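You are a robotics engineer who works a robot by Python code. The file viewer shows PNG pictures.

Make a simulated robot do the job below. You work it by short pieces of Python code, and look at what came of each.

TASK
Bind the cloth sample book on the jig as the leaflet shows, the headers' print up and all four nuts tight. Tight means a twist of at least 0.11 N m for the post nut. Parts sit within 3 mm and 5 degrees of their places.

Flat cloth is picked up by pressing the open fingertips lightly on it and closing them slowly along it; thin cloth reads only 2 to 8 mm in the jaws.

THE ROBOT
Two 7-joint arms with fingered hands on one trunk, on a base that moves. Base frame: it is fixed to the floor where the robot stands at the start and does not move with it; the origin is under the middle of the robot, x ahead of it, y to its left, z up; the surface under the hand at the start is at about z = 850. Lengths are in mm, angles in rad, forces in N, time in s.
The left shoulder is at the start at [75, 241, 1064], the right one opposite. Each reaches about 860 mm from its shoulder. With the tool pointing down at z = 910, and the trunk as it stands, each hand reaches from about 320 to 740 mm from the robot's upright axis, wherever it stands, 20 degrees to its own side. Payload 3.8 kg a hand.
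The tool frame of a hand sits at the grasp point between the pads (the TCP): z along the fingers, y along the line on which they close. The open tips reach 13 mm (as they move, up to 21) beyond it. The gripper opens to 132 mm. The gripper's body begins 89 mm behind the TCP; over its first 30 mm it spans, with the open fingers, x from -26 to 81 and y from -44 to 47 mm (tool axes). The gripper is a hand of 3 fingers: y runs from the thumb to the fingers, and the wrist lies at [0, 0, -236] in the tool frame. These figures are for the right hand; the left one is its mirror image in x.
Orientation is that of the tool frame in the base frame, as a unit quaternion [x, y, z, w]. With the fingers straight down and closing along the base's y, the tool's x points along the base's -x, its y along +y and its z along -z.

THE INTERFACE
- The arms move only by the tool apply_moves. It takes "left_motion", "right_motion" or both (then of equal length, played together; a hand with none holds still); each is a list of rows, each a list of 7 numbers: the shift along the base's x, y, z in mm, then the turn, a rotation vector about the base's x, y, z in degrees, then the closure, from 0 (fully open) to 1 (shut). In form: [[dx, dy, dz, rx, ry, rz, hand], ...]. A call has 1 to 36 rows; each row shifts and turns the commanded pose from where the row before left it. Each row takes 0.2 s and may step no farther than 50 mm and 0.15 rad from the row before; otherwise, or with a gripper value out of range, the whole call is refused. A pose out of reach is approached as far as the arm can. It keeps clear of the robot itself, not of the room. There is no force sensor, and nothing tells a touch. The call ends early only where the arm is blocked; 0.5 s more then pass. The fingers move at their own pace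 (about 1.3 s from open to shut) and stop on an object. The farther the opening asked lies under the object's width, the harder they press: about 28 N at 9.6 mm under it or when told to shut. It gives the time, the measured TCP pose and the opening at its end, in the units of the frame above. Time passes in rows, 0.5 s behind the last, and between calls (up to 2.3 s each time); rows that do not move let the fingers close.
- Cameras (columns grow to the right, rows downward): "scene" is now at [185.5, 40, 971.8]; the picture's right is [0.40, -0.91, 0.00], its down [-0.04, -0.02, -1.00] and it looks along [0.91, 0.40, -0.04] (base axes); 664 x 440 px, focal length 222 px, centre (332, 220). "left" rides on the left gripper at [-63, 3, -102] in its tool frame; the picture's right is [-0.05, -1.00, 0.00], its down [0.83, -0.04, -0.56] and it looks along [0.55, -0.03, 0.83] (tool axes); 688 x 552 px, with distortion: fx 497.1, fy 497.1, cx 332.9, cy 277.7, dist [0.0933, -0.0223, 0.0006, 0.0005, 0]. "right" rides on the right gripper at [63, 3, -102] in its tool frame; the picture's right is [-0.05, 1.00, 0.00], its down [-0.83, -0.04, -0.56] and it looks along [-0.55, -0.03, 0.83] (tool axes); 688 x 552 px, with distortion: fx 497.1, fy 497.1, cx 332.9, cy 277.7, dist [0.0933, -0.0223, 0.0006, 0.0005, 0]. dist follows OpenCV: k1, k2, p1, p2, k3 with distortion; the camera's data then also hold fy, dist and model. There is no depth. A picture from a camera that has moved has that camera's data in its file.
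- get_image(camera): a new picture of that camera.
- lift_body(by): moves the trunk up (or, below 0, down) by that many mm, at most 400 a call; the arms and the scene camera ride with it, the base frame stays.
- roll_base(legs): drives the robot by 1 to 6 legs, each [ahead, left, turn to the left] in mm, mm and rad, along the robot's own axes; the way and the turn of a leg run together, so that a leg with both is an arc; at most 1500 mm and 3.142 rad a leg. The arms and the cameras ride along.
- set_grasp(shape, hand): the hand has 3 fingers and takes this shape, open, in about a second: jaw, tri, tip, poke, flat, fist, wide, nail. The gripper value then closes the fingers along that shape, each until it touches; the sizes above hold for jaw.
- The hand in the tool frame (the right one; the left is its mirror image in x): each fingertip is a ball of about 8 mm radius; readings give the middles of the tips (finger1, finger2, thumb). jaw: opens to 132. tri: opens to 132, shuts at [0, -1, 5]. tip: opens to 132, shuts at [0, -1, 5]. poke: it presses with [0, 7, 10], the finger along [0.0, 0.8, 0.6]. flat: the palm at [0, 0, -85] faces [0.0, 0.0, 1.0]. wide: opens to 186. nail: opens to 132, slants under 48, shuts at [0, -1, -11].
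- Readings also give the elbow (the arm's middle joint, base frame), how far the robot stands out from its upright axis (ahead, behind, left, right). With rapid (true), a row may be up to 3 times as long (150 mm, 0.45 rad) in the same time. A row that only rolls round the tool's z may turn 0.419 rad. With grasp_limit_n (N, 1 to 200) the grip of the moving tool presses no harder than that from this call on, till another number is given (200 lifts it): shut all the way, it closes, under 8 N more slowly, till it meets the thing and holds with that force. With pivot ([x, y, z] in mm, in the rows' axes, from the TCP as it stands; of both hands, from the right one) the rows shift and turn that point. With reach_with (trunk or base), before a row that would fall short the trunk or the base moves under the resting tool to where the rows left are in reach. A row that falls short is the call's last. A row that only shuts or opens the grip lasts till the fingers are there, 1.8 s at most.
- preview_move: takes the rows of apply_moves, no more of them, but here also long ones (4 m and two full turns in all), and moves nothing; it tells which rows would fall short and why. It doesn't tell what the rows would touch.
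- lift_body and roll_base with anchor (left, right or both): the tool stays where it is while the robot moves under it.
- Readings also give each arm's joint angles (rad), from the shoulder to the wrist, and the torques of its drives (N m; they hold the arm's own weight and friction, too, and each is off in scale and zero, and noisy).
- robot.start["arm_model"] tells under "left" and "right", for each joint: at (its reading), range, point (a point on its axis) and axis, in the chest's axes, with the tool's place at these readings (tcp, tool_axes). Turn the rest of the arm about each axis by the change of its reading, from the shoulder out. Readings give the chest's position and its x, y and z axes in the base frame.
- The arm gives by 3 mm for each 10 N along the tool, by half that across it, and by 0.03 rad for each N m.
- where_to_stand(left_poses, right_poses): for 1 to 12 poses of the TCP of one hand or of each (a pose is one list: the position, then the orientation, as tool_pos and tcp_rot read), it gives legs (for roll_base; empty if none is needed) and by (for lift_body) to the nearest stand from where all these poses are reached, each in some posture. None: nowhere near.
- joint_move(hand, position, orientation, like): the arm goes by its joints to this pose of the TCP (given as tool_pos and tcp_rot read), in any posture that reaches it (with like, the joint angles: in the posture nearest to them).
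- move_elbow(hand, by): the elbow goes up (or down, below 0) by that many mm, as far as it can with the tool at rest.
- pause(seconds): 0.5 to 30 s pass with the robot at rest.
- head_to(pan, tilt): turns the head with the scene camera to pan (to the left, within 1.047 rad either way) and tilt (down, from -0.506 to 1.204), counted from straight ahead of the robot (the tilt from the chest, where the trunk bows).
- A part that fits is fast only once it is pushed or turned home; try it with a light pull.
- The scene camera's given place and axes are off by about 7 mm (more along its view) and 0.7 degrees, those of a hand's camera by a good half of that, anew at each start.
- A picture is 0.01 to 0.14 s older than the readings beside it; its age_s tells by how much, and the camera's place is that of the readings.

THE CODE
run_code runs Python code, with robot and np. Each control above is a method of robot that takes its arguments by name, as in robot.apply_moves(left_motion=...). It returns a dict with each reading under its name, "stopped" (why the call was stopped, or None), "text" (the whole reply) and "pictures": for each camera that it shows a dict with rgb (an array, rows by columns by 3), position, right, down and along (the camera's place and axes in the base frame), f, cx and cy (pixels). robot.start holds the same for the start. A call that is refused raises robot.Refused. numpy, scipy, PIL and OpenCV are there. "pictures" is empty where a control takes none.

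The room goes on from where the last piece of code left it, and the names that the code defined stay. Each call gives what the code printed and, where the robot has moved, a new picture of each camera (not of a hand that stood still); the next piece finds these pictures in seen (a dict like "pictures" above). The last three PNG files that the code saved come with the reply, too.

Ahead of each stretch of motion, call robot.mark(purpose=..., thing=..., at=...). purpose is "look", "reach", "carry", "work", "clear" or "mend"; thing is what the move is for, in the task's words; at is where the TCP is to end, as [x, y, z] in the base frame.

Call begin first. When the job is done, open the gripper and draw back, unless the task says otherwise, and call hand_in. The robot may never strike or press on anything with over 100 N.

Request:
begin()

```text
The code runs in /workdir/runs/start0.
clock: 0.0
left_tool_pos: [291.8, 329.1, 1108.3]
left_tcp_rot: [0.0, 1.0, 0.0, 0.001]
left_grip_width: 131.7
left_shape: jaw
left_fingertips: [[-11.3, 74.5, 5.6], [12.3, 74.0, 4.3], [-0.5, -75.2, 3.9]]
left_joint angles: [0.798, 1.976, 0.503, 2.079, -0.775, 2.009, -0.611]
left_joint torques: [4.8, 9.1, 3.18, -2.53, -0.08, -0.04, -0.01]
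left_elbow: [125.5, 532.3, 1197.4]
right_tool_pos: [367.7, 55.2, 1144.0]
right_tcp_rot: [-0.001, 1.0, 0.0, 0.0]
right_grip_width: 132.2
right_shape: jaw
right_fingertips: [[11.6, 73.6, 4.8], [-12.5, 74.6, 5.0], [0.2, -75.2, 4.0]]
right_joint angles: [2.461, 0.548, -0.941, 1.491, 2.03, -2.011, 0.113]
right_joint torques: [14.06, 5.03, 4.99, -1.46, 0.0, 0.0, -0.3]
right_elbow: [370.1, -211.2, 1240.7]
trunk travel left (down, up): [-375.0, 107.0]
robot x, y, heading: [-2.5, 2.6, -0.001]
stands out: [446.0, 280.0, 604.0, 297.0]
chest position: [41.7, -0.1, 1073.8]
chest axes: [[0.8929, 0.0, -0.4503], [0.0, 1.0, 0.0], [0.4503, 0.0, 0.8929]]
head pan, tilt: [0.415, 0.045]
at 0 s; pictures: scene, right, left
```

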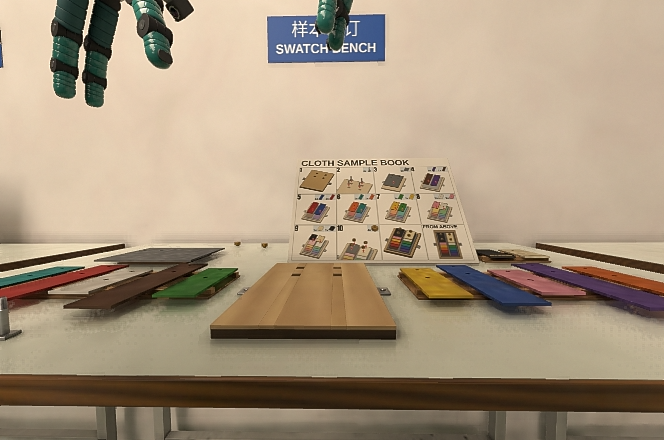

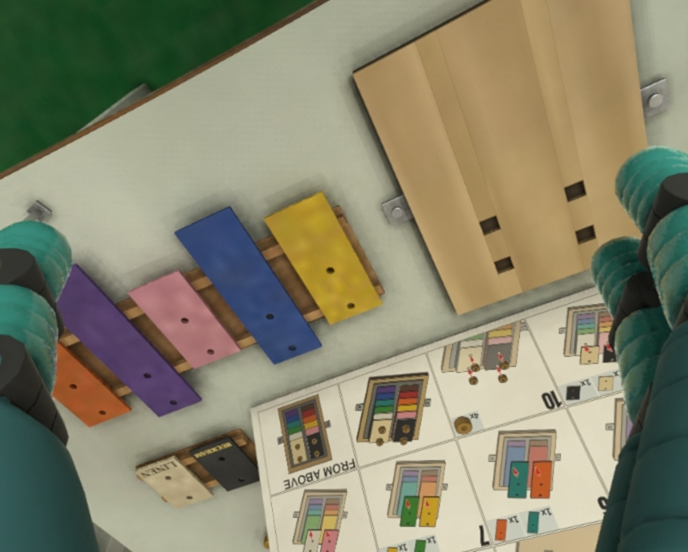

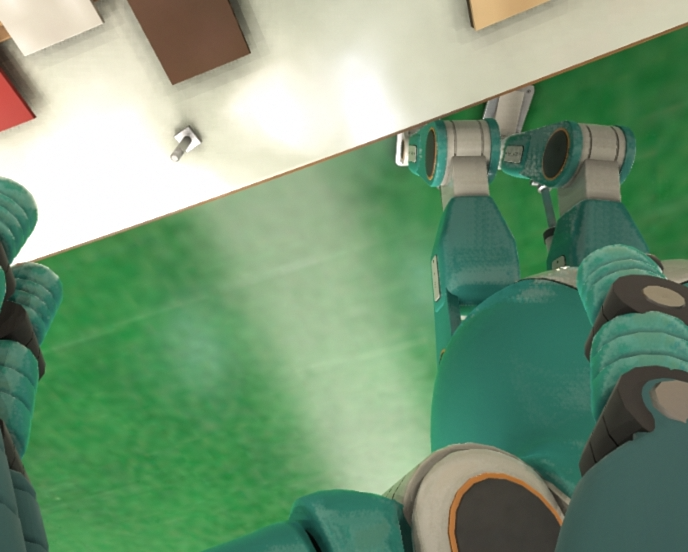

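```python
import numpy as np, cv2, json
from PIL import Image
s=robot.start
print(s.keys())
for k,v in s.items():
    if k not in('pictures','text'): print(k, v)
for c,p in s['pictures'].items():
    print(c,{k:(v if k!='rgb' else v.shape) for k,v in p.items()})
def save(rgb,name,box=None,sc=1):
    im=Image.fromarray(np.asarray(rgb).astype(np.uint8))
    if box: im=im.crop(box)
    im=im.resize((int(im.width*sc),int(im.height*sc)),Image.LANCZOS); im.save(name)
save(s['pictures']['scene']['rgb'],'a.png',(270,145,490,275),6)
save(s['pictures']['right']['rgb'][::-1,::-1],'b.png',None,2)
save(s['pictures']['scene']['rgb'],'c.png',(0,150,664,400),2.4)
```

```text
dict_keys(['stopped', 'text', 'clock', 'left_tool_pos', 'left_tcp_rot', 'left_grip_width', 'left_shape', 'left_fingertips', 'left_joint angles', 'left_joint torques', 'left_elbow', 'right_tool_pos', 'right_tcp_rot', 'right_grip_width', 'right_shape', 'right_fingertips', 'right_joint angles', 'right_joint torques', 'right_elbow', 'trunk travel left (down, up)', 'robot x, y, heading', 'stands out', 'chest position', 'chest axes', 'head pan, tilt', 'pictures', 'arm_model'])
stopped None
clock 0.0
left_tool_pos [291.8, 329.1, 1108.3]
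left_tcp_rot [0.0, 1.0, 0.0, 0.001]
left_grip_width 131.7
left_shape jaw
left_fingertips [[-11.3, 74.5, 5.6], [12.3, 74.0, 4.3], [-0.5, -75.2, 3.9]]
left_joint angles [0.798, 1.976, 0.503, 2.079, -0.775, 2.009, -0.611]
left_joint torques [4.8, 9.1, 3.18, -2.53, -0.08, -0.04, -0.01]
left_elbow [125.5, 532.3, 1197.4]
right_tool_pos [367.7, 55.2, 1144.0]
right_tcp_rot [-0.001, 1.0, 0.0, 0.0]
right_grip_width 132.2
right_shape jaw
right_fingertips [[11.6, 73.6, 4.8], [-12.5, 74.6, 5.0], [0.2, -75.2, 4.0]]
right_joint angles [2.461, 0.548, -0.941, 1.491, 2.03, -2.011, 0.113]
right_joint torques [14.06, 5.03, 4.99, -1.46, 0.0, 0.0, -0.3]
right_elbow [370.1, -211.2, 1240.7]
trunk travel left (down, up) [-375.0, 107.0]
robot x, y, heading [-2.5, 2.6, -0.001]
stands out [446.0, 280.0, 604.0, 297.0]
chest position [41.7, -0.1, 1073.8]
chest axes [[0.8929, 0.0, -0.4503], [0.0, 1.0, 0.0], [0.4503, 0.0, 0.8929]]
head pan, tilt [0.415, 0.045]
arm_model {'left': {'at': [0.79779, 1.97589, 0.50196, 2.07869, -0.7751, 2.00905, -0.61017], 'range': [[-1.15192, 2.96706], [-0.40143, 2.56563], [-2.56563, 2.56563], [0.03491, 2.51327], [-2.86234, 2.86234], [-2.00713, 2.00713], [-3.00197, 3.00197]], 'point': [[20.0, 173.9, 0.0], [34.6, 241.1, 5.9], [27.3, 330.9, 41.1], [18.4, 530.6, 149.9], [46.2, 479.1, 230.7], [101.3, 329.0, 354.7], [126.1, 329.0, 305.6]], 'axis': [[0.0, -0.9553, -0.2955], [0.6983, -0.2115, 0.6838], [0.0751, -0.9284, -0.3639], [0.96, 0.166, -0.2254], [-0.2721, 0.742, -0.6128], [0.7316, 0.5731, 0.3691], [-0.4505, 0.0001, 0.8928]], 'slides': [False, False, False, False, False, False, False], 'tcp': [207.8, 329.0, 143.7], 'tool_axes': [[-0.8928, -0.0001, -0.4505], [0.0, 1.0, -0.0001], [0.4505, -0.0001, -0.8928]]}, 'right': {'at': [2.46126, 0.54838, -0.94003, 1.49069, 2.02895, -2.0101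, 0.11432], 'range': [[-1.15192, 2.96706], [-0.40143, 2.56563], [-2.56563, 2.56563], [0.03491, 2.51327], [-2.86234, 2.86234], [-2.00713, 2.00713], [-3.00197, 3.00197]], 'point': [[20.0, -173.9, 0.0], [32.8, -232.2, 34.6], [91.8, -233.4, 111.3], [219.5, -209.4, 298.2], [211.3, -126.3, 352.6], [153.9, 55.7, 420.0], [178.6, 55.7, 370.9]], 'axis': [[0.0, -0.9553, 0.2955], [0.7774, -0.1859, -0.6009], [0.6097, -0.0122, 0.7925], [-0.719, -0.4294, 0.5465], [-0.2837, 0.8992, 0.3331], [0.887, 0.1141, 0.4474], [0.4503, 0.0, -0.8929]], 'slides': [False, False, False, False, False, False, False], 'tcp': [260.3, 55.7, 209.0], 'tool_axes': [[-0.8929, -0.0001, -0.4503], [-0.0001, 1.0, -0.0001], [0.4503, 0.0, -0.8929]]}}
scene {'position': array([185.5,  40. , 971.8]), 'right': array([ 0.4039, -0.9148,  0.    ]), 'down': array([-0.0408, -0.018 , -0.999 ]), 'along': array([ 0.9139,  0.4035, -0.0446]), 'f': 222.5, 'cx': 332.0, 'cy': 220.0, 'age_s': 0.09, 'rgb': (440, 664, 3)}
right {'position': array([ 306. ,   59.6, 1246.5]), 'right': array([5.340e-02, 9.986e-01, 2.000e-04]), 'down': array([ 0.8301, -0.0445,  0.5559]), 'along': array([ 0.555 , -0.0295, -0.8313]), 'f': 497.1, 'cx': 332.9, 'cy': 277.7, 'fy': 497.1, 'dist': array([ 0.0933, -0.0223,  0.0006,  0.0005,  0.    ]), 'model': 'radial', 'age_s': 0.097, 'rgb': (552, 688, 3)}
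left {'position': array([ 352.7,  332.8, 1212.5]), 'right': array([ 5.330e-02, -9.985e-01,  9.000e-04]), 'down': array([-0.8303, -0.0438,  0.5555]), 'along': array([-0.5547, -0.0303, -0.8315]), 'f': 497.1, 'cx': 332.9, 'cy': 277.7, 'fy': 497.1, 'dist': array([ 0.0933, -0.0223,  0.0006,  0.0005,  0.    ]), 'model': 'radial', 'age_s': 0.086, 'rgb': (552, 688, 3)}
at 0 s; pictures: a.png, b.png, c.png
```

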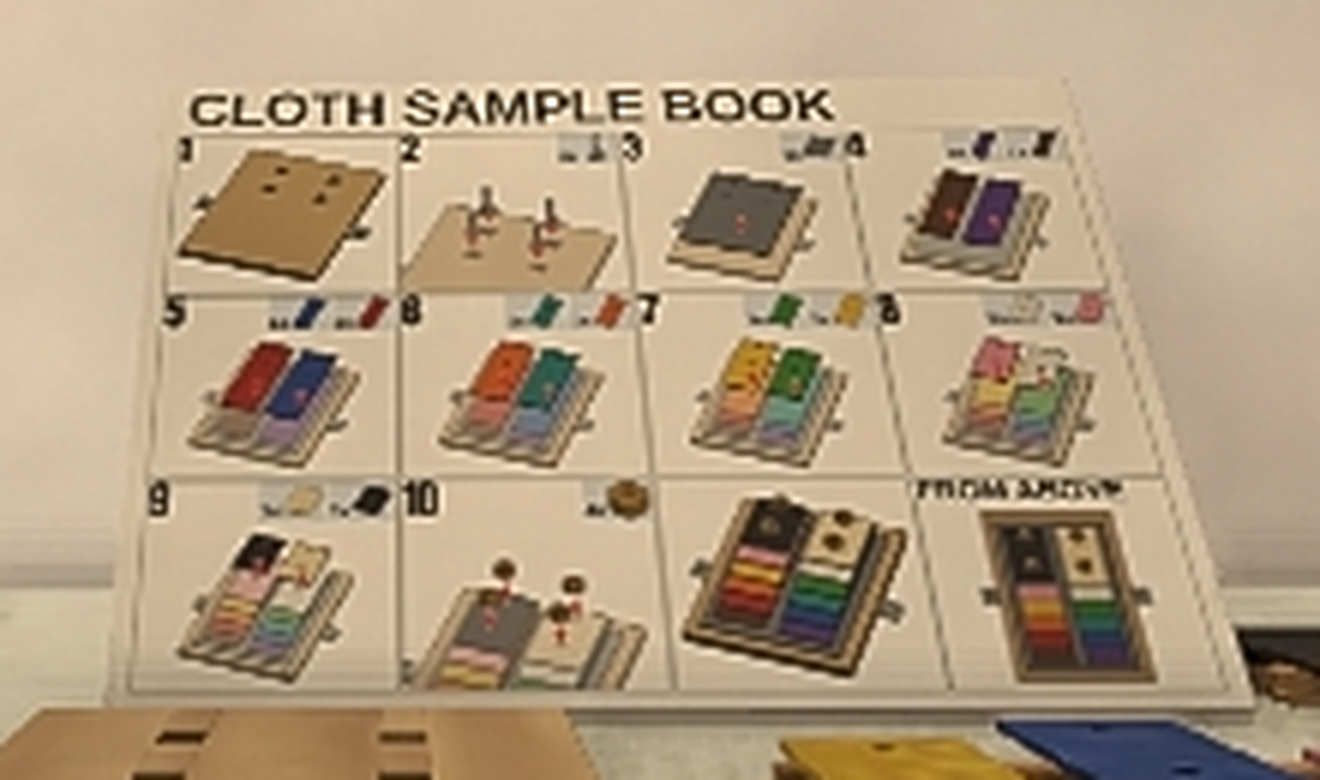

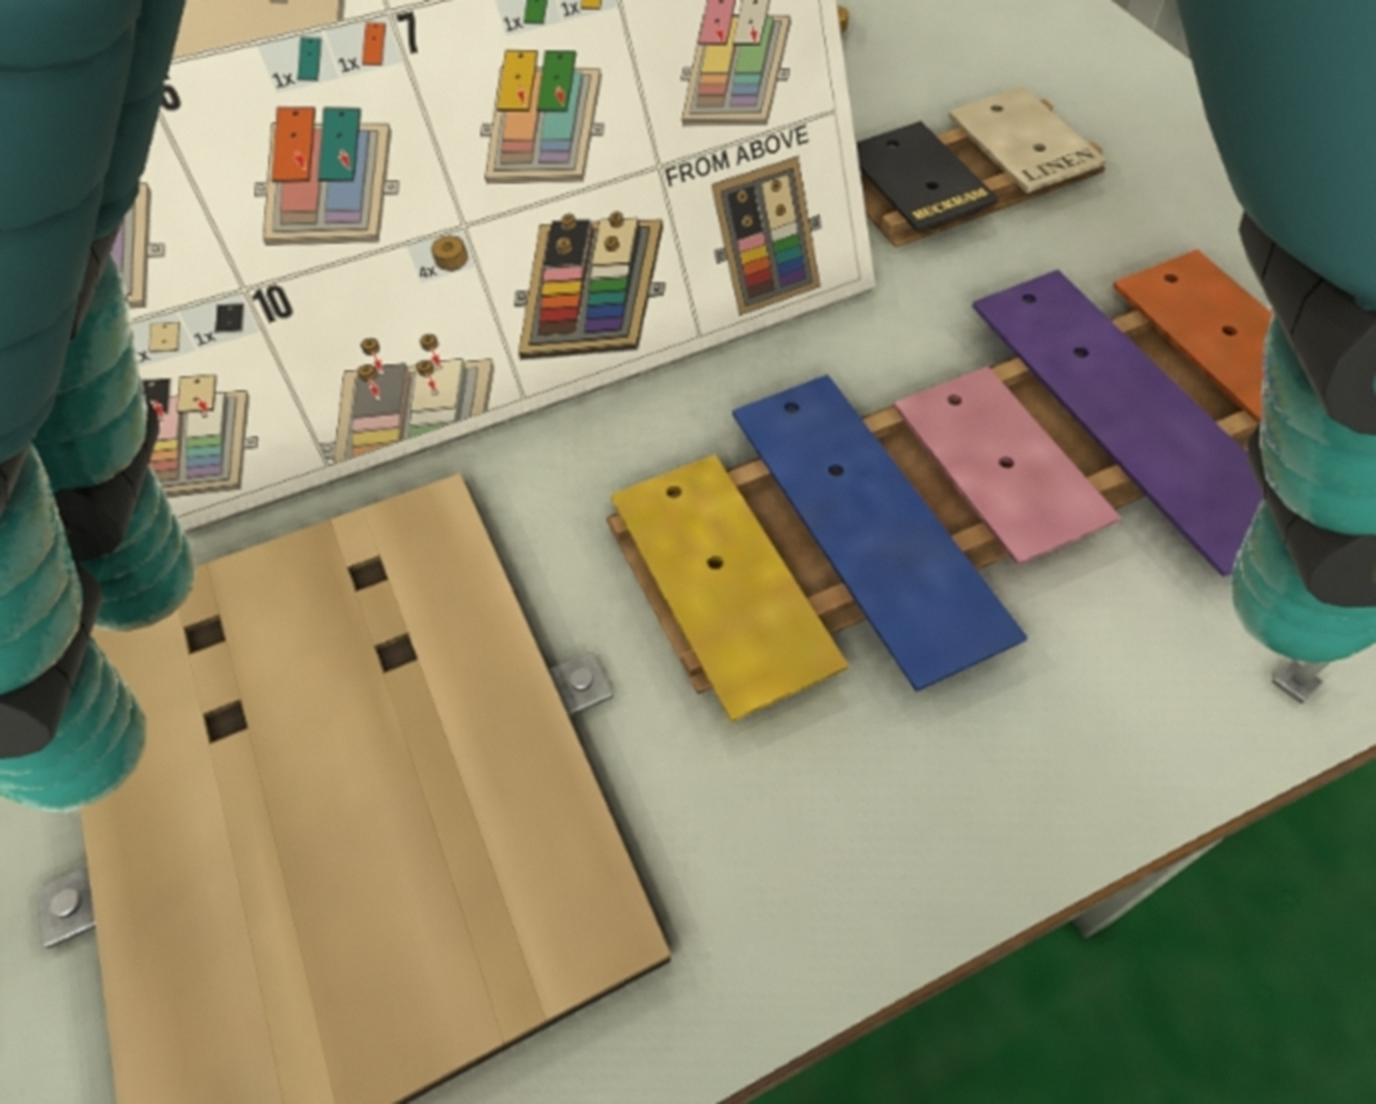

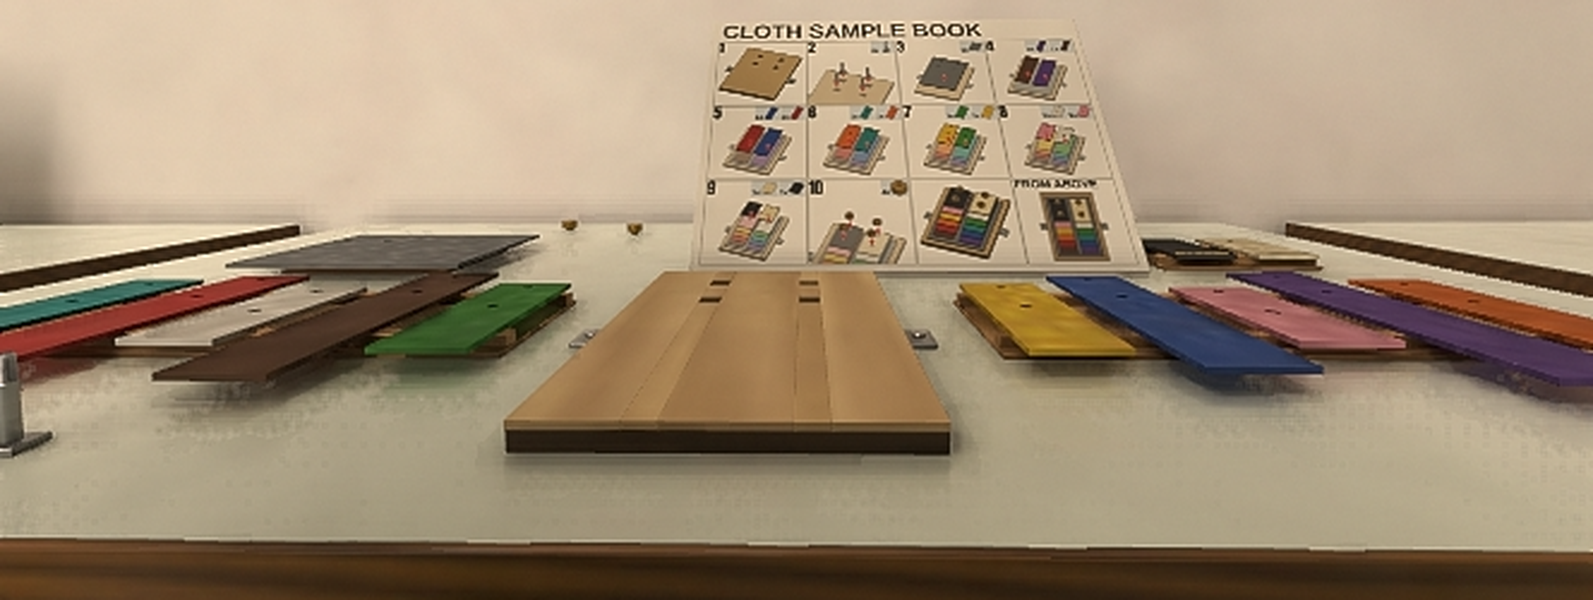

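```python
from scipy.spatial.transform import Rotation as Rot
def K_(p): return np.array([[p['f'],0,p['cx']],[0,p.get('fy',p['f']),p['cy']],[0,0,1.]])
def D_(p): return np.array(p.get('dist',np.zeros(5)),float)
def Rc_(p): return np.array([p['right'],p['down'],p['along']],float).T
def ray(p,u,v):
    xy=cv2.undistortPoints(np.array([[[u,v]]],float),K_(p),D_(p))[0,0]
    d=Rc_(p)@np.array([xy[0],xy[1],1.]); return d/np.linalg.norm(d)
def onz(p,u,v,z):
    d=ray(p,u,v); o=np.array(p['position'],float); return o+d*(z-o[2])/d[2]
def proj(p,P):
    P=np.atleast_2d(np.array(P,float)); c=(P-p['position'])@Rc_(p)
    x=c[:,0]/c[:,2]; y=c[:,1]/c[:,2]; k=D_(p); r2=x*x+y*y
    rad=1+k[0]*r2+k[1]*r2**2+k[4]*r2**3
    xd=x*rad+2*k[2]*x*y+k[3]*(r2+2*x*x); yd=y*rad+k[2]*(r2+2*y*y)+2*k[3]*x*y
    uv=np.stack([p['f']*xd+p['cx'],p.get('fy',p['f'])*yd+p['cy']],1)
    uv[(c[:,2]<=1)|((r2>1.5)&(k[0]!=0))]=-1e4
    return uv
def tri(obs):
    A=np.zeros((3,3));b=np.zeros(3)
    for p,u,v in obs:
        d=ray(p,u,v);M=np.eye(3)-np.outer(d,d);A+=M;b+=M@p['position']
    X=np.linalg.solve(A,b)
    return X,[np.round(proj(p,X)[0]-[u,v],1) for p,u,v in obs]
S0=s['pictures']
# table edge
for uv in [(5,177),(300,12)]: print('R edge',onz(S0['right'],*uv,850))
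for uv in [(25,263),(685,23)]: print('L edge',onz(S0['left'],*uv,850))
for uv in [(5,375),(660,379)]: print('S edge',onz(S0['scene'],*uv,850))
print(tri([(S0['right'],353.5,73),(S0['scene'],396,328)]))
print(tri([(S0['right'],457,314),(S0['scene'],364,263)]))
print(tri([(S0['left'],474,29),(S0['scene'],210,327)]))
for uv in [(504,264.5),(489.5,225),(585,235),(575,190.5)]: print(onz(S0['right'],*uv,862))
print('post',onz(S0['left'],187,139,852),onz(S0['right'],39,211,852))
```

```text
R edge [ 457.17306114 -217.33749194  850.        ]
R edge [347.66841723  34.51588804 850.        ]
L edge [112.16858463 577.04904425 850.        ]
L edge [314.89797035 109.01071794 850.        ]
S edge [233.50742988 325.43339916 850.        ]
S edge [ 423.1860806  -113.82480184  850.        ]
(array([385.31645976,  68.09101544, 866.93509964]), [array([-2.8,  0.5]), array([-2.4, -0.3])])
(array([607.41853828, 160.06670265, 867.78631286]), [array([-2.6,  0.5]), array([-1.3, -0.1])])
(array([318.37413928, 235.32231196, 860.59032412]), [array([ 13.9, -16.1]), array([-13.5,   3.8])])
[556.60646027 201.25381449 862.        ]
[515.39079601 183.46303779 862.        ]
[530.05874988 265.15733929 862.        ]
[487.70966007 247.80077502 862.        ]
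post [227.6697439  431.98923442 852.        ] [ 487.49172487 -201.19550327  852.        ]
at 0 s; pictures: none, as the robot has not moved
```

```python
TH=0.408
RT=Rot.from_rotvec([0,0,TH]).as_matrix()
def T2B(P): return np.array(P,float)@RT.T
def B2T(P): return np.array(P,float)@RT
def ortho(p,u0,u1,v0,v1,z,sc=2,name=None,grid=50):
    us=np.arange(u1,u0,-1/sc); vs=np.arange(v1,v0,-1/sc)
    V,U=np.meshgrid(vs,us)
    P=T2B(np.stack([U.ravel(),V.ravel(),np.full(U.size,z)],1))
    uv=proj(p,P).astype(np.float32)
    im=cv2.remap(np.ascontiguousarray(p['rgb']),uv[:,0].reshape(U.shape),uv[:,1].reshape(U.shape),cv2.INTER_CUBIC)
    if grid:
        for u in np.arange(np.ceil(u0/grid)*grid,u1,grid):
            y=int(round((u1-u)*sc)); cv2.line(im,(0,y),(12,y),(255,0,0),1); cv2.putText(im,str(int(u)),(14,y+4),0,0.4,(255,0,0),1)
            for v in np.arange(np.ceil(v0/grid)*grid,v1,grid):
                x=int(round((v1-v)*sc)); cv2.drawMarker(im,(x,y),(255,0,0),cv2.MARKER_CROSS,5,1)
        for v in np.arange(np.ceil(v0/grid)*grid,v1,grid):
            x=int(round((v1-v)*sc)); cv2.line(im,(x,0),(x,12),(255,0,0),1); cv2.putText(im,str(int(v)),(x-12,24),0,0.4,(255,0,0),1)
    if name: Image.fromarray(im).save(name)
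    return im
ortho(S0['right'],300,850,-550,150,866,2,'a.png');
ortho(S0['left'],250,550,0,550,860,2,'b.png');
ortho(S0['scene'],300,950,-600,600,866,1.2,'c.png');
print(B2T([-2.5,2.6,0]))
```

```text
[-1.26317736  3.37851786  0.        ]
at 0 s; pictures: a.png, b.png, c.png
```

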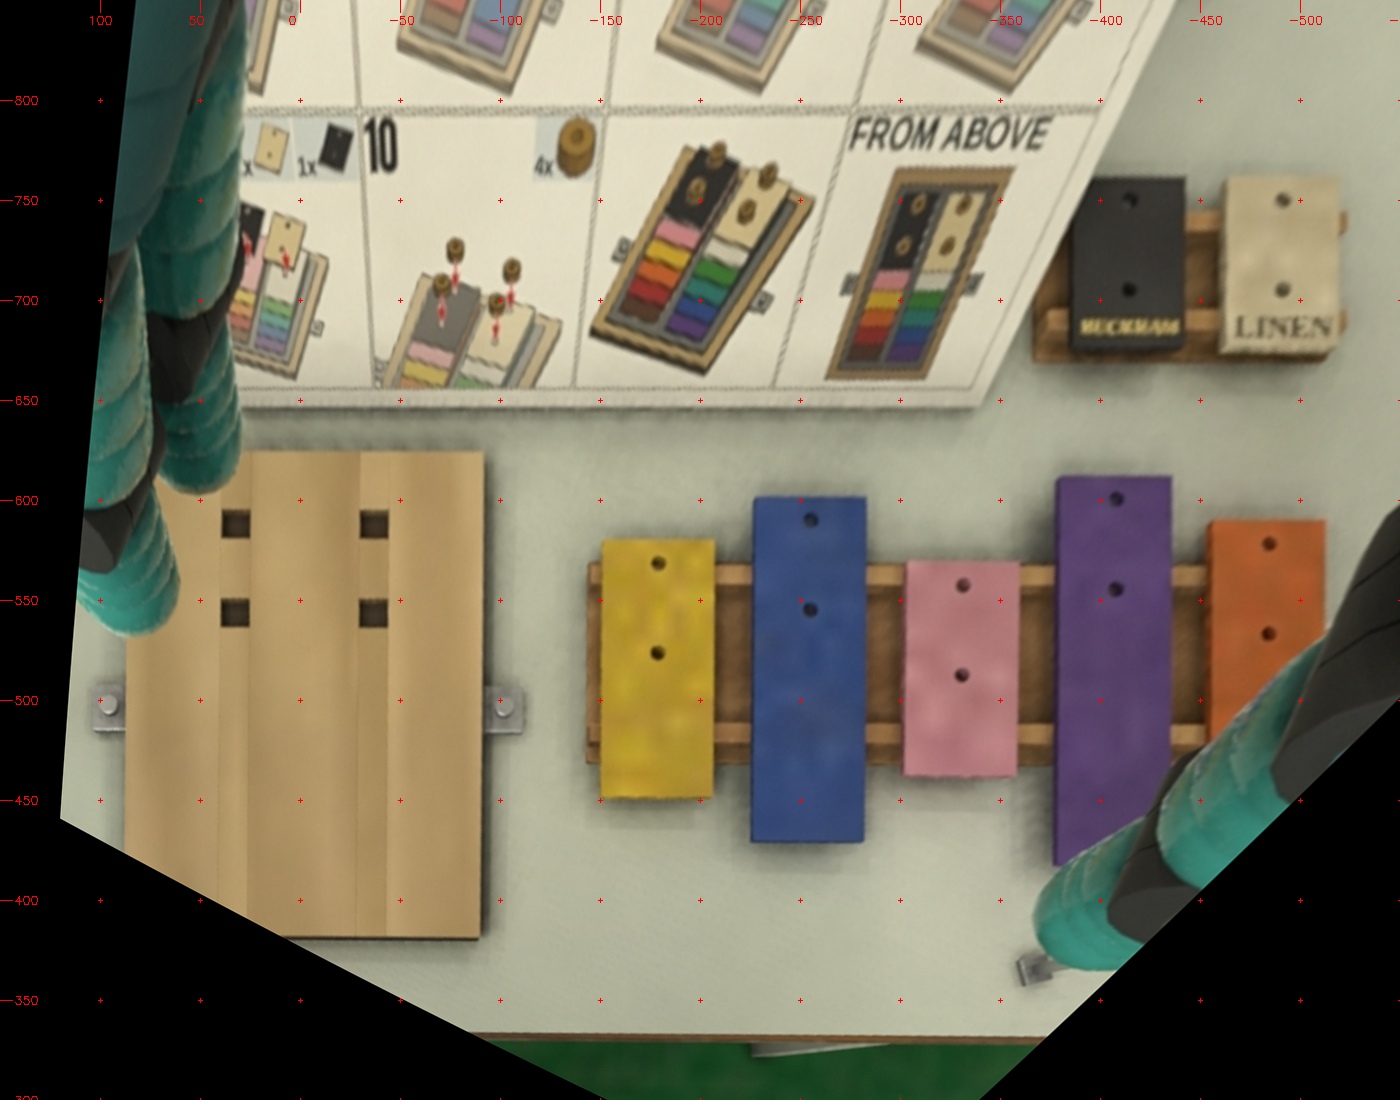

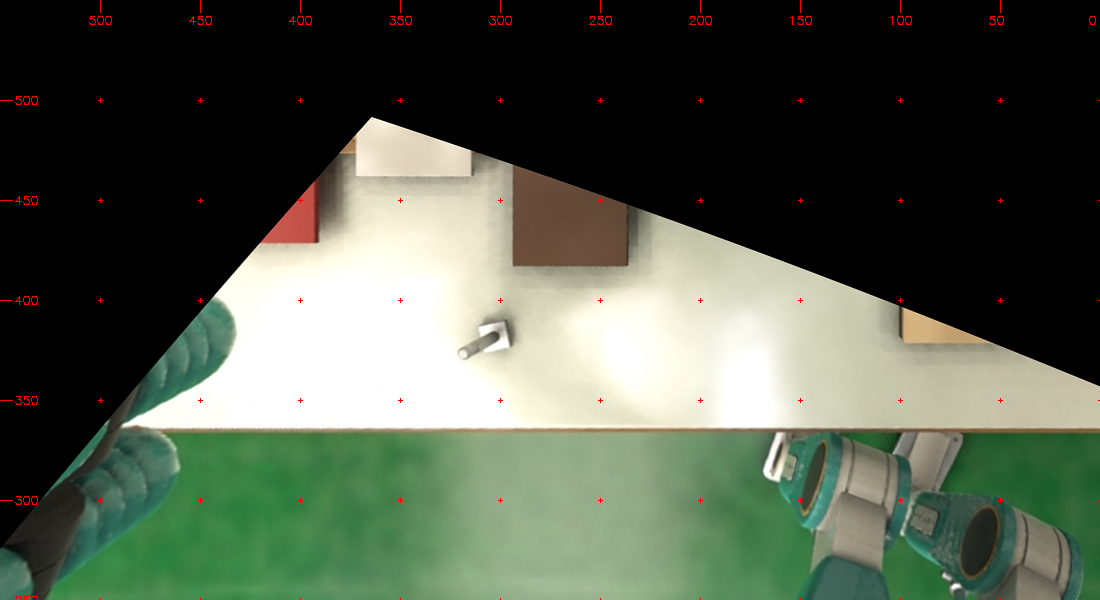

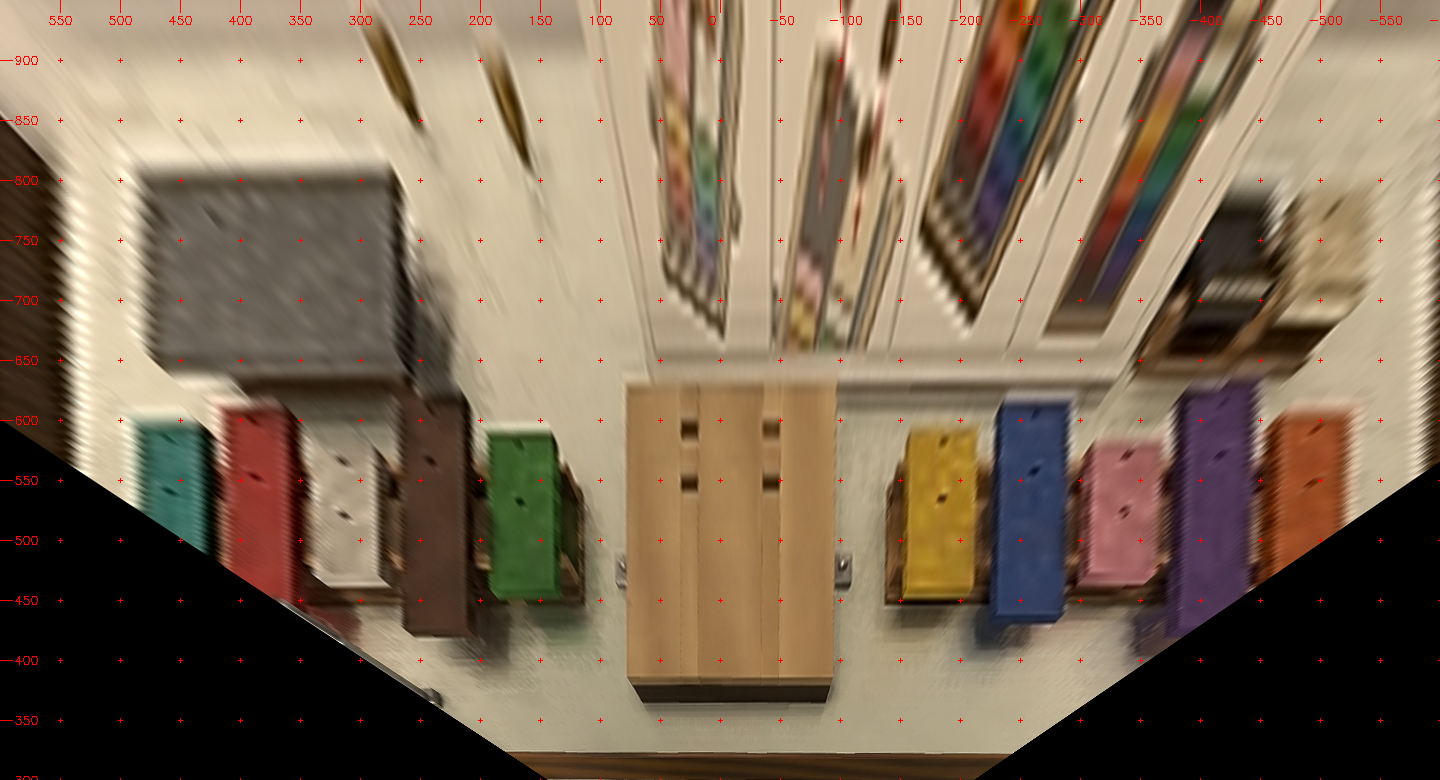

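```python
def Rdown(yaw):  # yaw in the bench frame; 0: tool x toward robot, y to the left
    return Rot.from_rotvec([0,0,TH+yaw])*Rot.from_quat([0,1,0,0])
def pose(U,V,z,yaw=0): return list(map(float,T2B([U,V,z])))+list(map(float,Rdown(yaw).as_quat()))
def wts(L=None,R=None):
    kw={}
    if L: kw['left_poses']=L
    if R: kw['right_poses']=R
    r=robot.where_to_stand(**kw); return r['text']
print(wts([pose(520,-37,880),pose(520,490,880),pose(385,303,880),pose(585,-37,930)],[pose(520,32,880),pose(520,-485,880),pose(368,-370,880),pose(585,32,930)]))
print(wts([pose(520,-37,880,np.pi),pose(520,490,880,np.pi),pose(385,303,880,np.pi),pose(585,-37,930,np.pi)],[pose(520,32,880),pose(520,-485,880),pose(368,-370,880),pose(585,32,930)]))
print(wts([pose(715,370,880,np.pi/2),pose(500,0,930)],None))
print(wts(None,[pose(715,-490,880),pose(560,-37,930)]))
print(wts([pose(715,370,880,np.pi/2),pose(500,0,930)],[pose(715,-490,880),pose(560,-37,930)]))
print(robot.start['text'][:3000])
```

```text
legs: [[75.0, 0.0, 0.0], [0.0, 0.0, 0.262]]
by: 0.0
legs: [[75.0, 0.0, 0.0], [0.0, 0.0, 0.262]]
by: 0.0
legs: [[0.0, 150.0, 0.0]]
by: 0.0
legs: [[225.0, -75.0, 0.0], [0.0, 0.0, 0.262]]
by: 0.0
legs: [[225.0, -75.0, 0.0], [0.0, 0.0, 0.262]]
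by: 0.0
clock: 0.0
left_tool_pos: [291.8, 329.1, 1108.3]
left_tcp_rot: [0.0, 1.0, 0.0, 0.001]
left_grip_width: 131.7
left_shape: jaw
left_fingertips: [[-11.3, 74.5, 5.6], [12.3, 74.0, 4.3], [-0.5, -75.2, 3.9]]
left_joint angles: [0.798, 1.976, 0.503, 2.079, -0.775, 2.009, -0.611]
left_joint torques: [4.8, 9.1, 3.18, -2.53, -0.08, -0.04, -0.01]
left_elbow: [125.5, 532.3, 1197.4]
right_tool_pos: [367.7, 55.2, 1144.0]
right_tcp_rot: [-0.001, 1.0, 0.0, 0.0]
right_grip_width: 132.2
right_shape: jaw
right_fingertips: [[11.6, 73.6, 4.8], [-12.5, 74.6, 5.0], [0.2, -75.2, 4.0]]
right_joint angles: [2.461, 0.548, -0.941, 1.491, 2.03, -2.011, 0.113]
right_joint torques: [14.06, 5.03, 4.99, -1.46, 0.0, 0.0, -0.3]
right_elbow: [370.1, -211.2, 1240.7]
trunk travel left (down, up): [-375.0, 107.0]
robot x, y, heading: [-2.5, 2.6, -0.001]
stands out: [446.0, 280.0, 604.0, 297.0]
chest position: [41.7, -0.1, 1073.8]
chest axes: [[0.8929, 0.0, -0.4503], [0.0, 1.0, 0.0], [0.4503, 0.0, 0.8929]]
head pan, tilt: [0.415, 0.045]
at 0 s; pictures: scene
```

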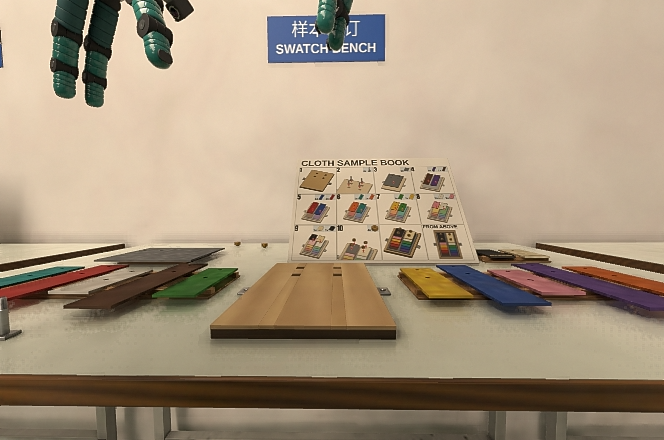

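```python
robot.mark(purpose="look",thing="posts and nuts on the bench",at=s['left_tool_pos'])
r=robot.head_to(pan=1.04,tilt=0.2); SL=r['pictures']['scene']; print(r['text'])
r=robot.head_to(pan=-0.35,tilt=0.2); SR=r['pictures']['scene']
save(SL['rgb'],'a.png',None,2); save(SR['rgb'],'b.png',None,2)
print({k:v for k,v in SL.items() if k!='rgb'});print({k:v for k,v in SR.items() if k!='rgb'})
```

```text
Traceback (most recent call last):
  File "code5", line 3, in <module>
    r=robot.head_to(pan=1.04,tilt=0.2); SL=r['pictures']['scene']; print(r['text'])
                                           ~~~~~~~~~~~~~^^^^^^^^^
KeyError: 'scene'
at 1 s; pictures: scene
```

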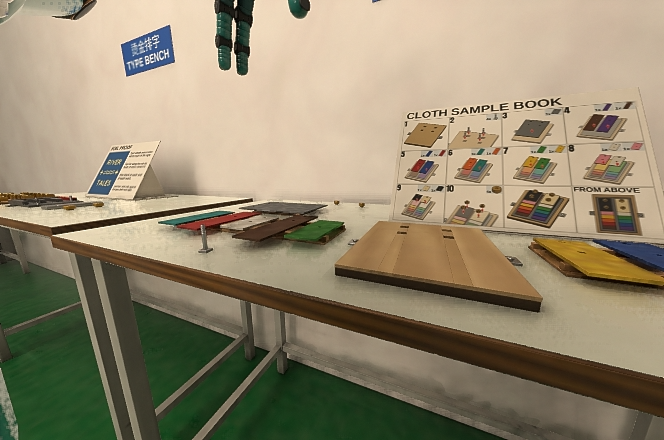

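```python
SL=seen['scene']; print(r['text'])
r=robot.head_to(pan=-0.35,tilt=0.2)
g=robot.get_image(camera='scene'); print(g.keys()); SR=g['pictures']['scene']
save(SL['rgb'],'a.png',(0,130,664,330),2.4); save(SR['rgb'],'b.png',(0,130,664,330),2.4)
print({k:v for k,v in SL.items() if k!='rgb'});print({k:v for k,v in SR.items() if k!='rgb'})
```

```text
clock: 1.3
left_tool_pos: [291.8, 329.1, 1108.3]
left_tcp_rot: [0.0, 1.0, 0.0, 0.001]
left_grip_width: 131.7
left_shape: jaw
left_fingertips: [[-11.3, 74.5, 5.6], [12.3, 74.0, 4.3], [-0.5, -75.2, 3.9]]
left_joint angles: [0.798, 1.976, 0.503, 2.079, -0.775, 2.009, -0.611]
left_joint torques: [4.66, 8.88, 3.0, -2.72, -0.04, -0.04, -0.01]
left_elbow: [125.5, 532.3, 1197.4]
right_tool_pos: [367.7, 55.2, 1144.0]
right_tcp_rot: [-0.001, 1.0, 0.0, 0.0]
right_grip_width: 132.2
right_shape: jaw
right_fingertips: [[11.6, 73.6, 4.8], [-12.5, 74.6, 5.0], [0.2, -75.2, 4.0]]
right_joint angles: [2.461, 0.548, -0.941, 1.491, 2.03, -2.011, 0.113]
right_joint torques: [14.53, 4.49, 5.07, -1.82, -0.03, 0.01, -0.24]
right_elbow: [370.1, -211.2, 1240.7]
trunk travel left (down, up): [-375.0, 107.0]
robot x, y, heading: [-2.5, 2.6, -0.001]
stands out: [446.0, 280.0, 604.0, 297.0]
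chest position: [41.7, -0.1, 1073.8]
chest axes: [[0.8929, 0.0, -0.4503], [0.0, 1.0, 0.0], [0.4503, 0.0, 0.8929]]
head pan, tilt: [0.801, 0.199]
cut short: leg 1
dict_keys(['stopped', 'text', 'taken', 'pictures'])
{'position': array([165.3,  72.6, 956.2]), 'right': array([ 0.7177, -0.6963,  0.    ]), 'down': array([-0.1381, -0.1423, -0.9801]), 'along': array([ 0.6825,  0.7035, -0.1983]), 'f': 222.5, 'cx': 332.0, 'cy': 220.0, 'age_s': 0.083}
{'position': array([189.8, -34.7, 956.2]), 'right': array([-0.343 , -0.9394,  0.    ]), 'down': array([-0.1864,  0.068 , -0.9801]), 'along': array([ 0.9207, -0.3361, -0.1984]), 'f': 222.5, 'cx': 332.0, 'cy': 220.0, 'age_s': 0.087}
at 3 s; pictures: scene, a.png, b.png
```

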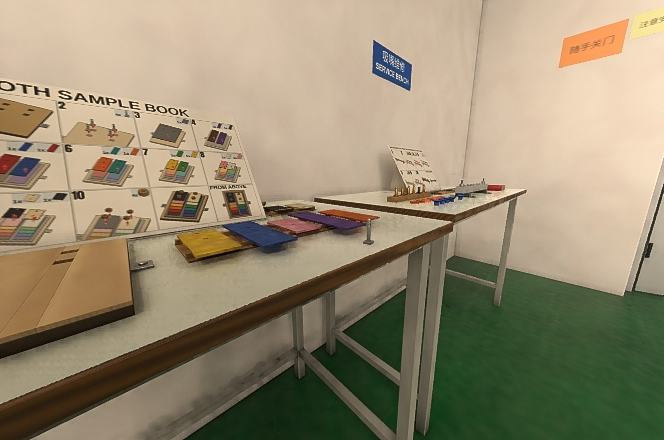

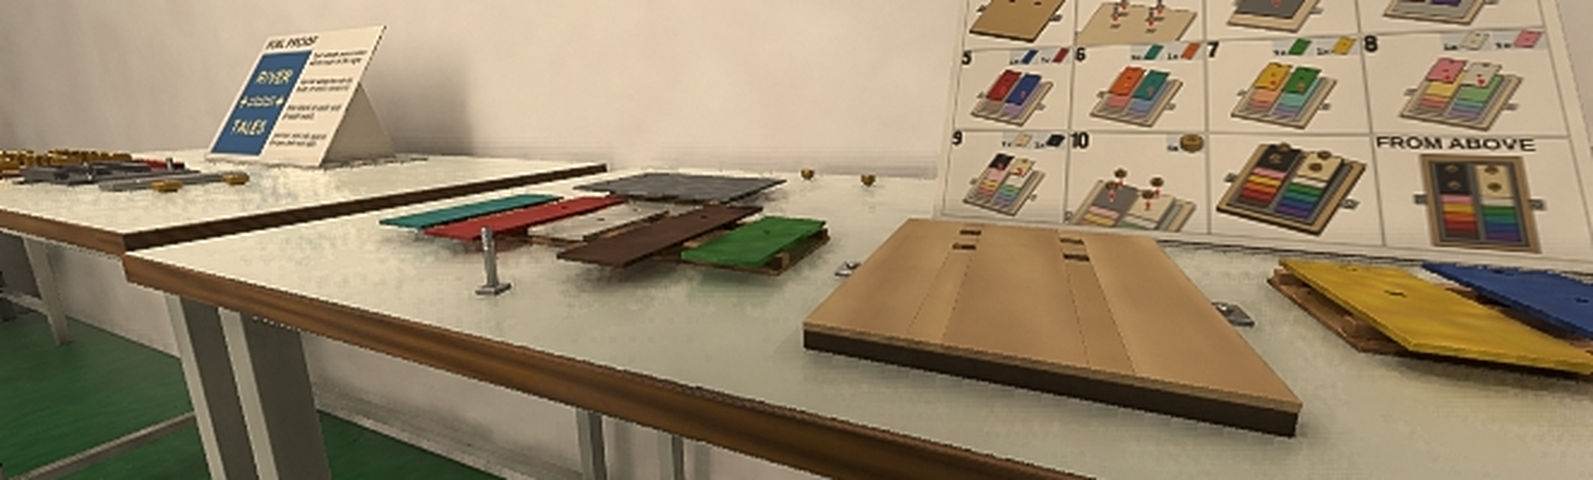

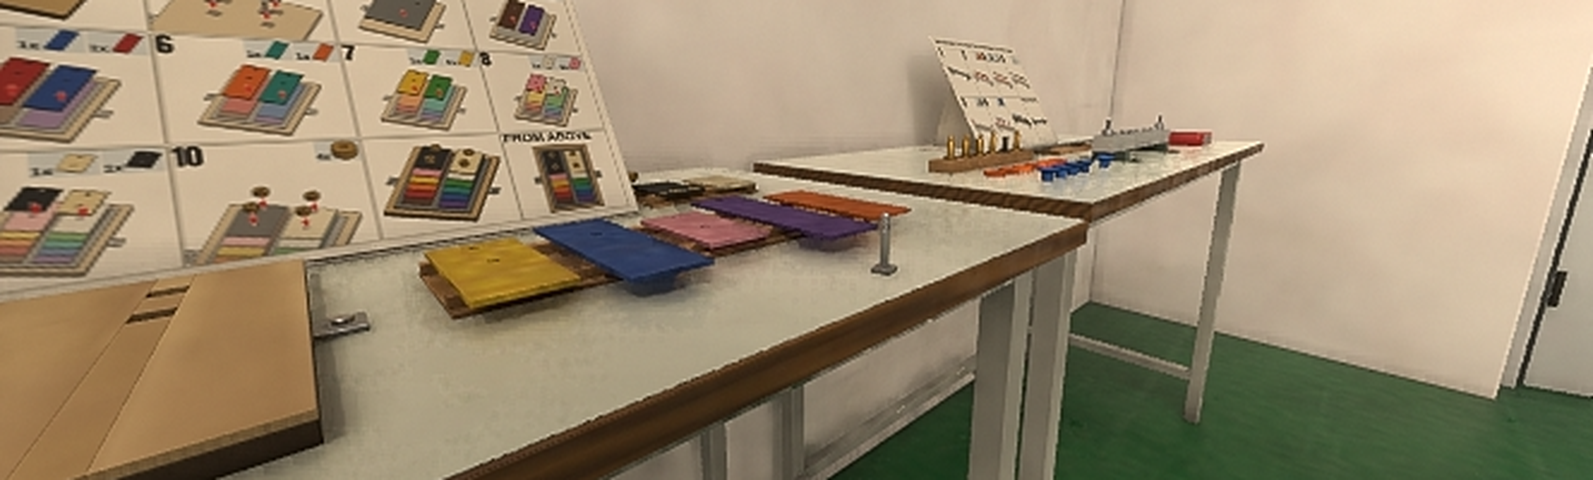

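```python
def zoom(p,c,half,sc,name=None,pts=None):
    u,v=int(round(c[0])),int(round(c[1])); hx,hy=(half,half) if np.isscalar(half) else half
    im=Image.fromarray(p['rgb']).crop((u-hx,v-hy,u+hx,v+hy)).resize((2*hx*sc,2*hy*sc),Image.BICUBIC)
    a=np.array(im); step=10 if max(hx,hy)<=60 else (20 if max(hx,hy)<=150 else 50)
    for x in range((u-hx)//step*step+step,u+hx,step):
        X=int((x-(u-hx)+.5)*sc); cv2.line(a,(X,0),(X,6),(255,0,0),1); cv2.putText(a,str(x),(X-12,18),0,0.38,(255,0,0),1)
    for y in range((v-hy)//step*step+step,v+hy,step):
        Y=int((y-(v-hy)+.5)*sc); cv2.line(a,(0,Y),(6,Y),(255,0,0),1); cv2.putText(a,str(y),(8,Y+4),0,0.38,(255,0,0),1)
    if pts is not None:
        for q in pts:
            cv2.drawMarker(a,(int((q[0]-(u-hx)+.5)*sc),int((q[1]-(v-hy)+.5)*sc)),(255,0,255),cv2.MARKER_CROSS,9,1)
    if name: Image.fromarray(a).save(name)
    return a
def tile(ims,name,n=3):
    h=max(i.shape[0] for i in ims);w=max(i.shape[1] for i in ims)
    rows=(len(ims)+n-1)//n; out=np.zeros((rows*(h+4),min(n,len(ims))*(w+4),3),np.uint8)
    for k,i in enumerate(ims): out[(k//n)*(h+4):(k//n)*(h+4)+i.shape[0],(k%n)*(w+4):(k%n)*(w+4)+i.shape[1]]=i
    Image.fromarray(out).save(name)
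tile([zoom(S0['scene'],(300,160),20,10),zoom(S0['scene'],(445,160),20,10),zoom(SL,(398,108),20,10),zoom(SL,(635,88),20,10),zoom(SR,(232,117),20,10),zoom(S0['right'],(262,532),20,10)],'a.png')
tile([zoom(S0['scene'],(250,245),25,8),zoom(SL,(348,203),25,8),zoom(SL,(205,240),25,8),zoom(SR,(368,232),25,8),zoom(S0['left'],(185,143),25,8),zoom(S0['right'],(39,211),25,8)],'b.png')
print(B2T(tri([(S0['scene'],447,158),(SL,637,86),(SR,232,117)])[0]))
print(B2T(tri([(S0['scene'],297,158),(SL,398,107)])[0]))
print(B2T(onz(S0['right'],266,543,855)))
for uv in[(237,244),(264.5,245.5)]: print(B2T(onz(S0['scene'],*uv,855)))
for uv in[(336.5,202.5),(361.5,205)]: print(B2T(onz(SL,*uv,855)))
```

```text
[ 850.64313004 -368.16105308 1123.24621339]
[ 887.41184582   83.75684698 1140.26890646]
[ 901.38235269 -469.33394537  855.        ]
[945.74992007 296.35146824 855.        ]
[914.0786101  191.50636456 855.        ]
[955.11193058 303.47930978 855.        ]
[921.92065688 198.18810004 855.        ]
at 3 s; pictures: a.png, b.png
```

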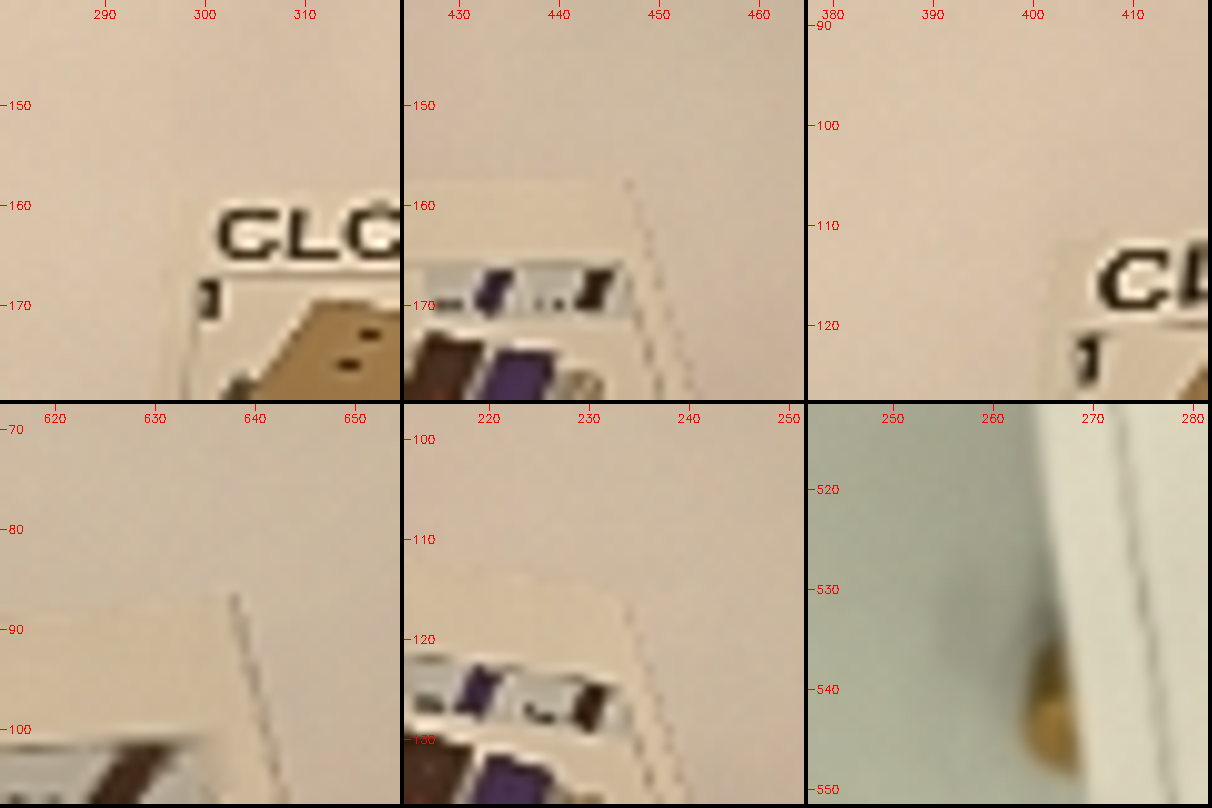

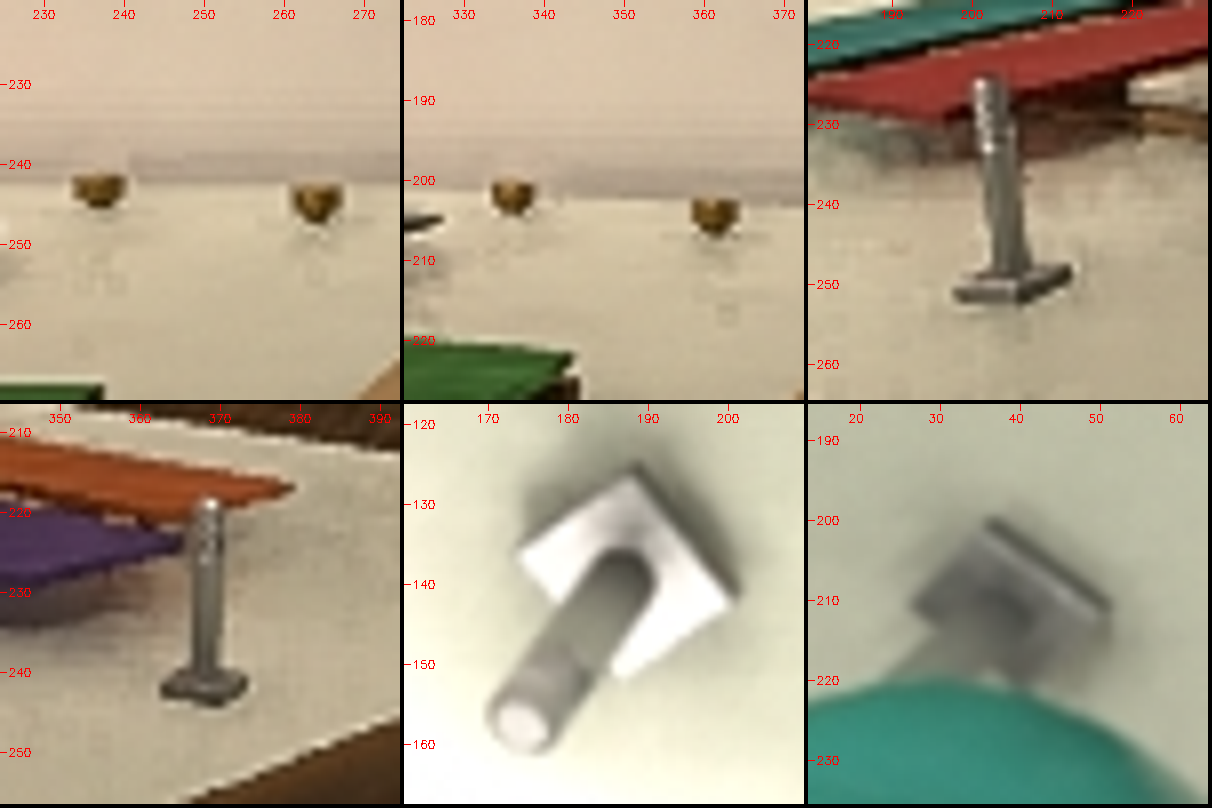

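```python
save(S0['left']['rgb'],'a.png',(380,60,688,552),2.2)
p=S0['left']
def sym(a,b):
    da,db=ray(p,*a),ray(p,*b);o=p['position']
    best=None
    for z in np.arange(0,1000,2.):
        A=o+da*(z-o[2])/da[2];B=o+db*(z-o[2])/db[2]
        if best is None or abs(A[1]+B[1])<best[0]: best=(abs(A[1]+B[1]),A,B)
    return best
print(sym((470,120),(598,124)))
print(sym((475,197),(600,201)))
for uv in[(520,87),(560,280),(520,282)]:
    for z in (30,700,800,850,900): print(uv,onz(p,*uv,z).round())
AM=robot.start['arm_model']
def fk(hand,q,full=False):
    m=AM[hand];R=np.eye(3);t=np.zeros(3);pts=[];axs=[]
    for i in range(7):
        a=np.array(m['axis'][i],float);a/=np.linalg.norm(a);c=np.array(m['point'][i],float)
        pts.append(R@c+t);axs.append(R@a)
        Ri=Rot.from_rotvec(a*(q[i]-m['at'][i])).as_matrix()
        t=R@(c-Ri@c)+t;R=R@Ri
    P=R@np.array(m['tcp'])+t;Rt=R@np.array(m['tool_axes']).T
    return (P,Rt,np.array(pts),np.array(axs)) if full else (P,Rt)
C=np.array(s['chest axes']).T;c0=np.array(s['chest position'])
for h in('left','right'):
    P,Rt,pts,_=fk(h,s[h+'_joint angles'],True);print(C@P+c0,Rot.from_matrix(C@Rt).as_quat());print((pts@C.T+c0).round())
```

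```text
(np.float64(0.034997379266656026), array([126.30859497, 100.69237705, 402.        ]), array([ 126.98461481, -100.65737967,  402.        ]))
(np.float64(0.526422386775323), array([ 36.65627853,  94.73098816, 496.        ]), array([ 37.95256026, -95.25741055, 496.        ]))
(520, 87) [  98. -100.   30.]
(520, 87) [242. 145. 700.]
(520, 87) [264. 182. 800.]
(520, 87) [275. 200. 850.]
(520, 87) [285. 218. 900.]
(560, 280) [-410. -350.   30.]
(560, 280) [ 22.  37. 700.]
(560, 280) [ 87.  95. 800.]
(560, 280) [119. 124. 850.]
(560, 280) [151. 152. 900.]
(520, 282) [-423. -242.   30.]
(520, 282) [ 17.  84. 700.]
(520, 282) [ 82. 132. 800.]
(520, 282) [115. 157. 850.]
(520, 282) [148. 181. 900.]
[ 291.8828156   328.78114701 1108.73826762] [6.96143184e-04 9.99999541e-01 1.06097967e-05 6.58001432e-04]
[[  60.  174. 1065.]
 [  75.  241. 1063.]
 [  85.  331. 1098.]
 [ 126.  530. 1199.]
 [ 187.  479. 1259.]
 [ 292.  329. 1345.]
 [ 292.  329. 1290.]]
[ 368.04560647   55.36314946 1142.76464561] [-9.91826077e-04  9.99998759e-01 -1.10823222e-03 -5.20393301e-04]
[[  60. -174. 1065.]
 [  87. -232. 1090.]
 [ 174. -233. 1132.]
 [ 372. -209. 1241.]
 [ 389. -126. 1293.]
 [ 368.   56. 1379.]
 [ 368.   56. 1324.]]
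at 3 s; pictures: a.png
```

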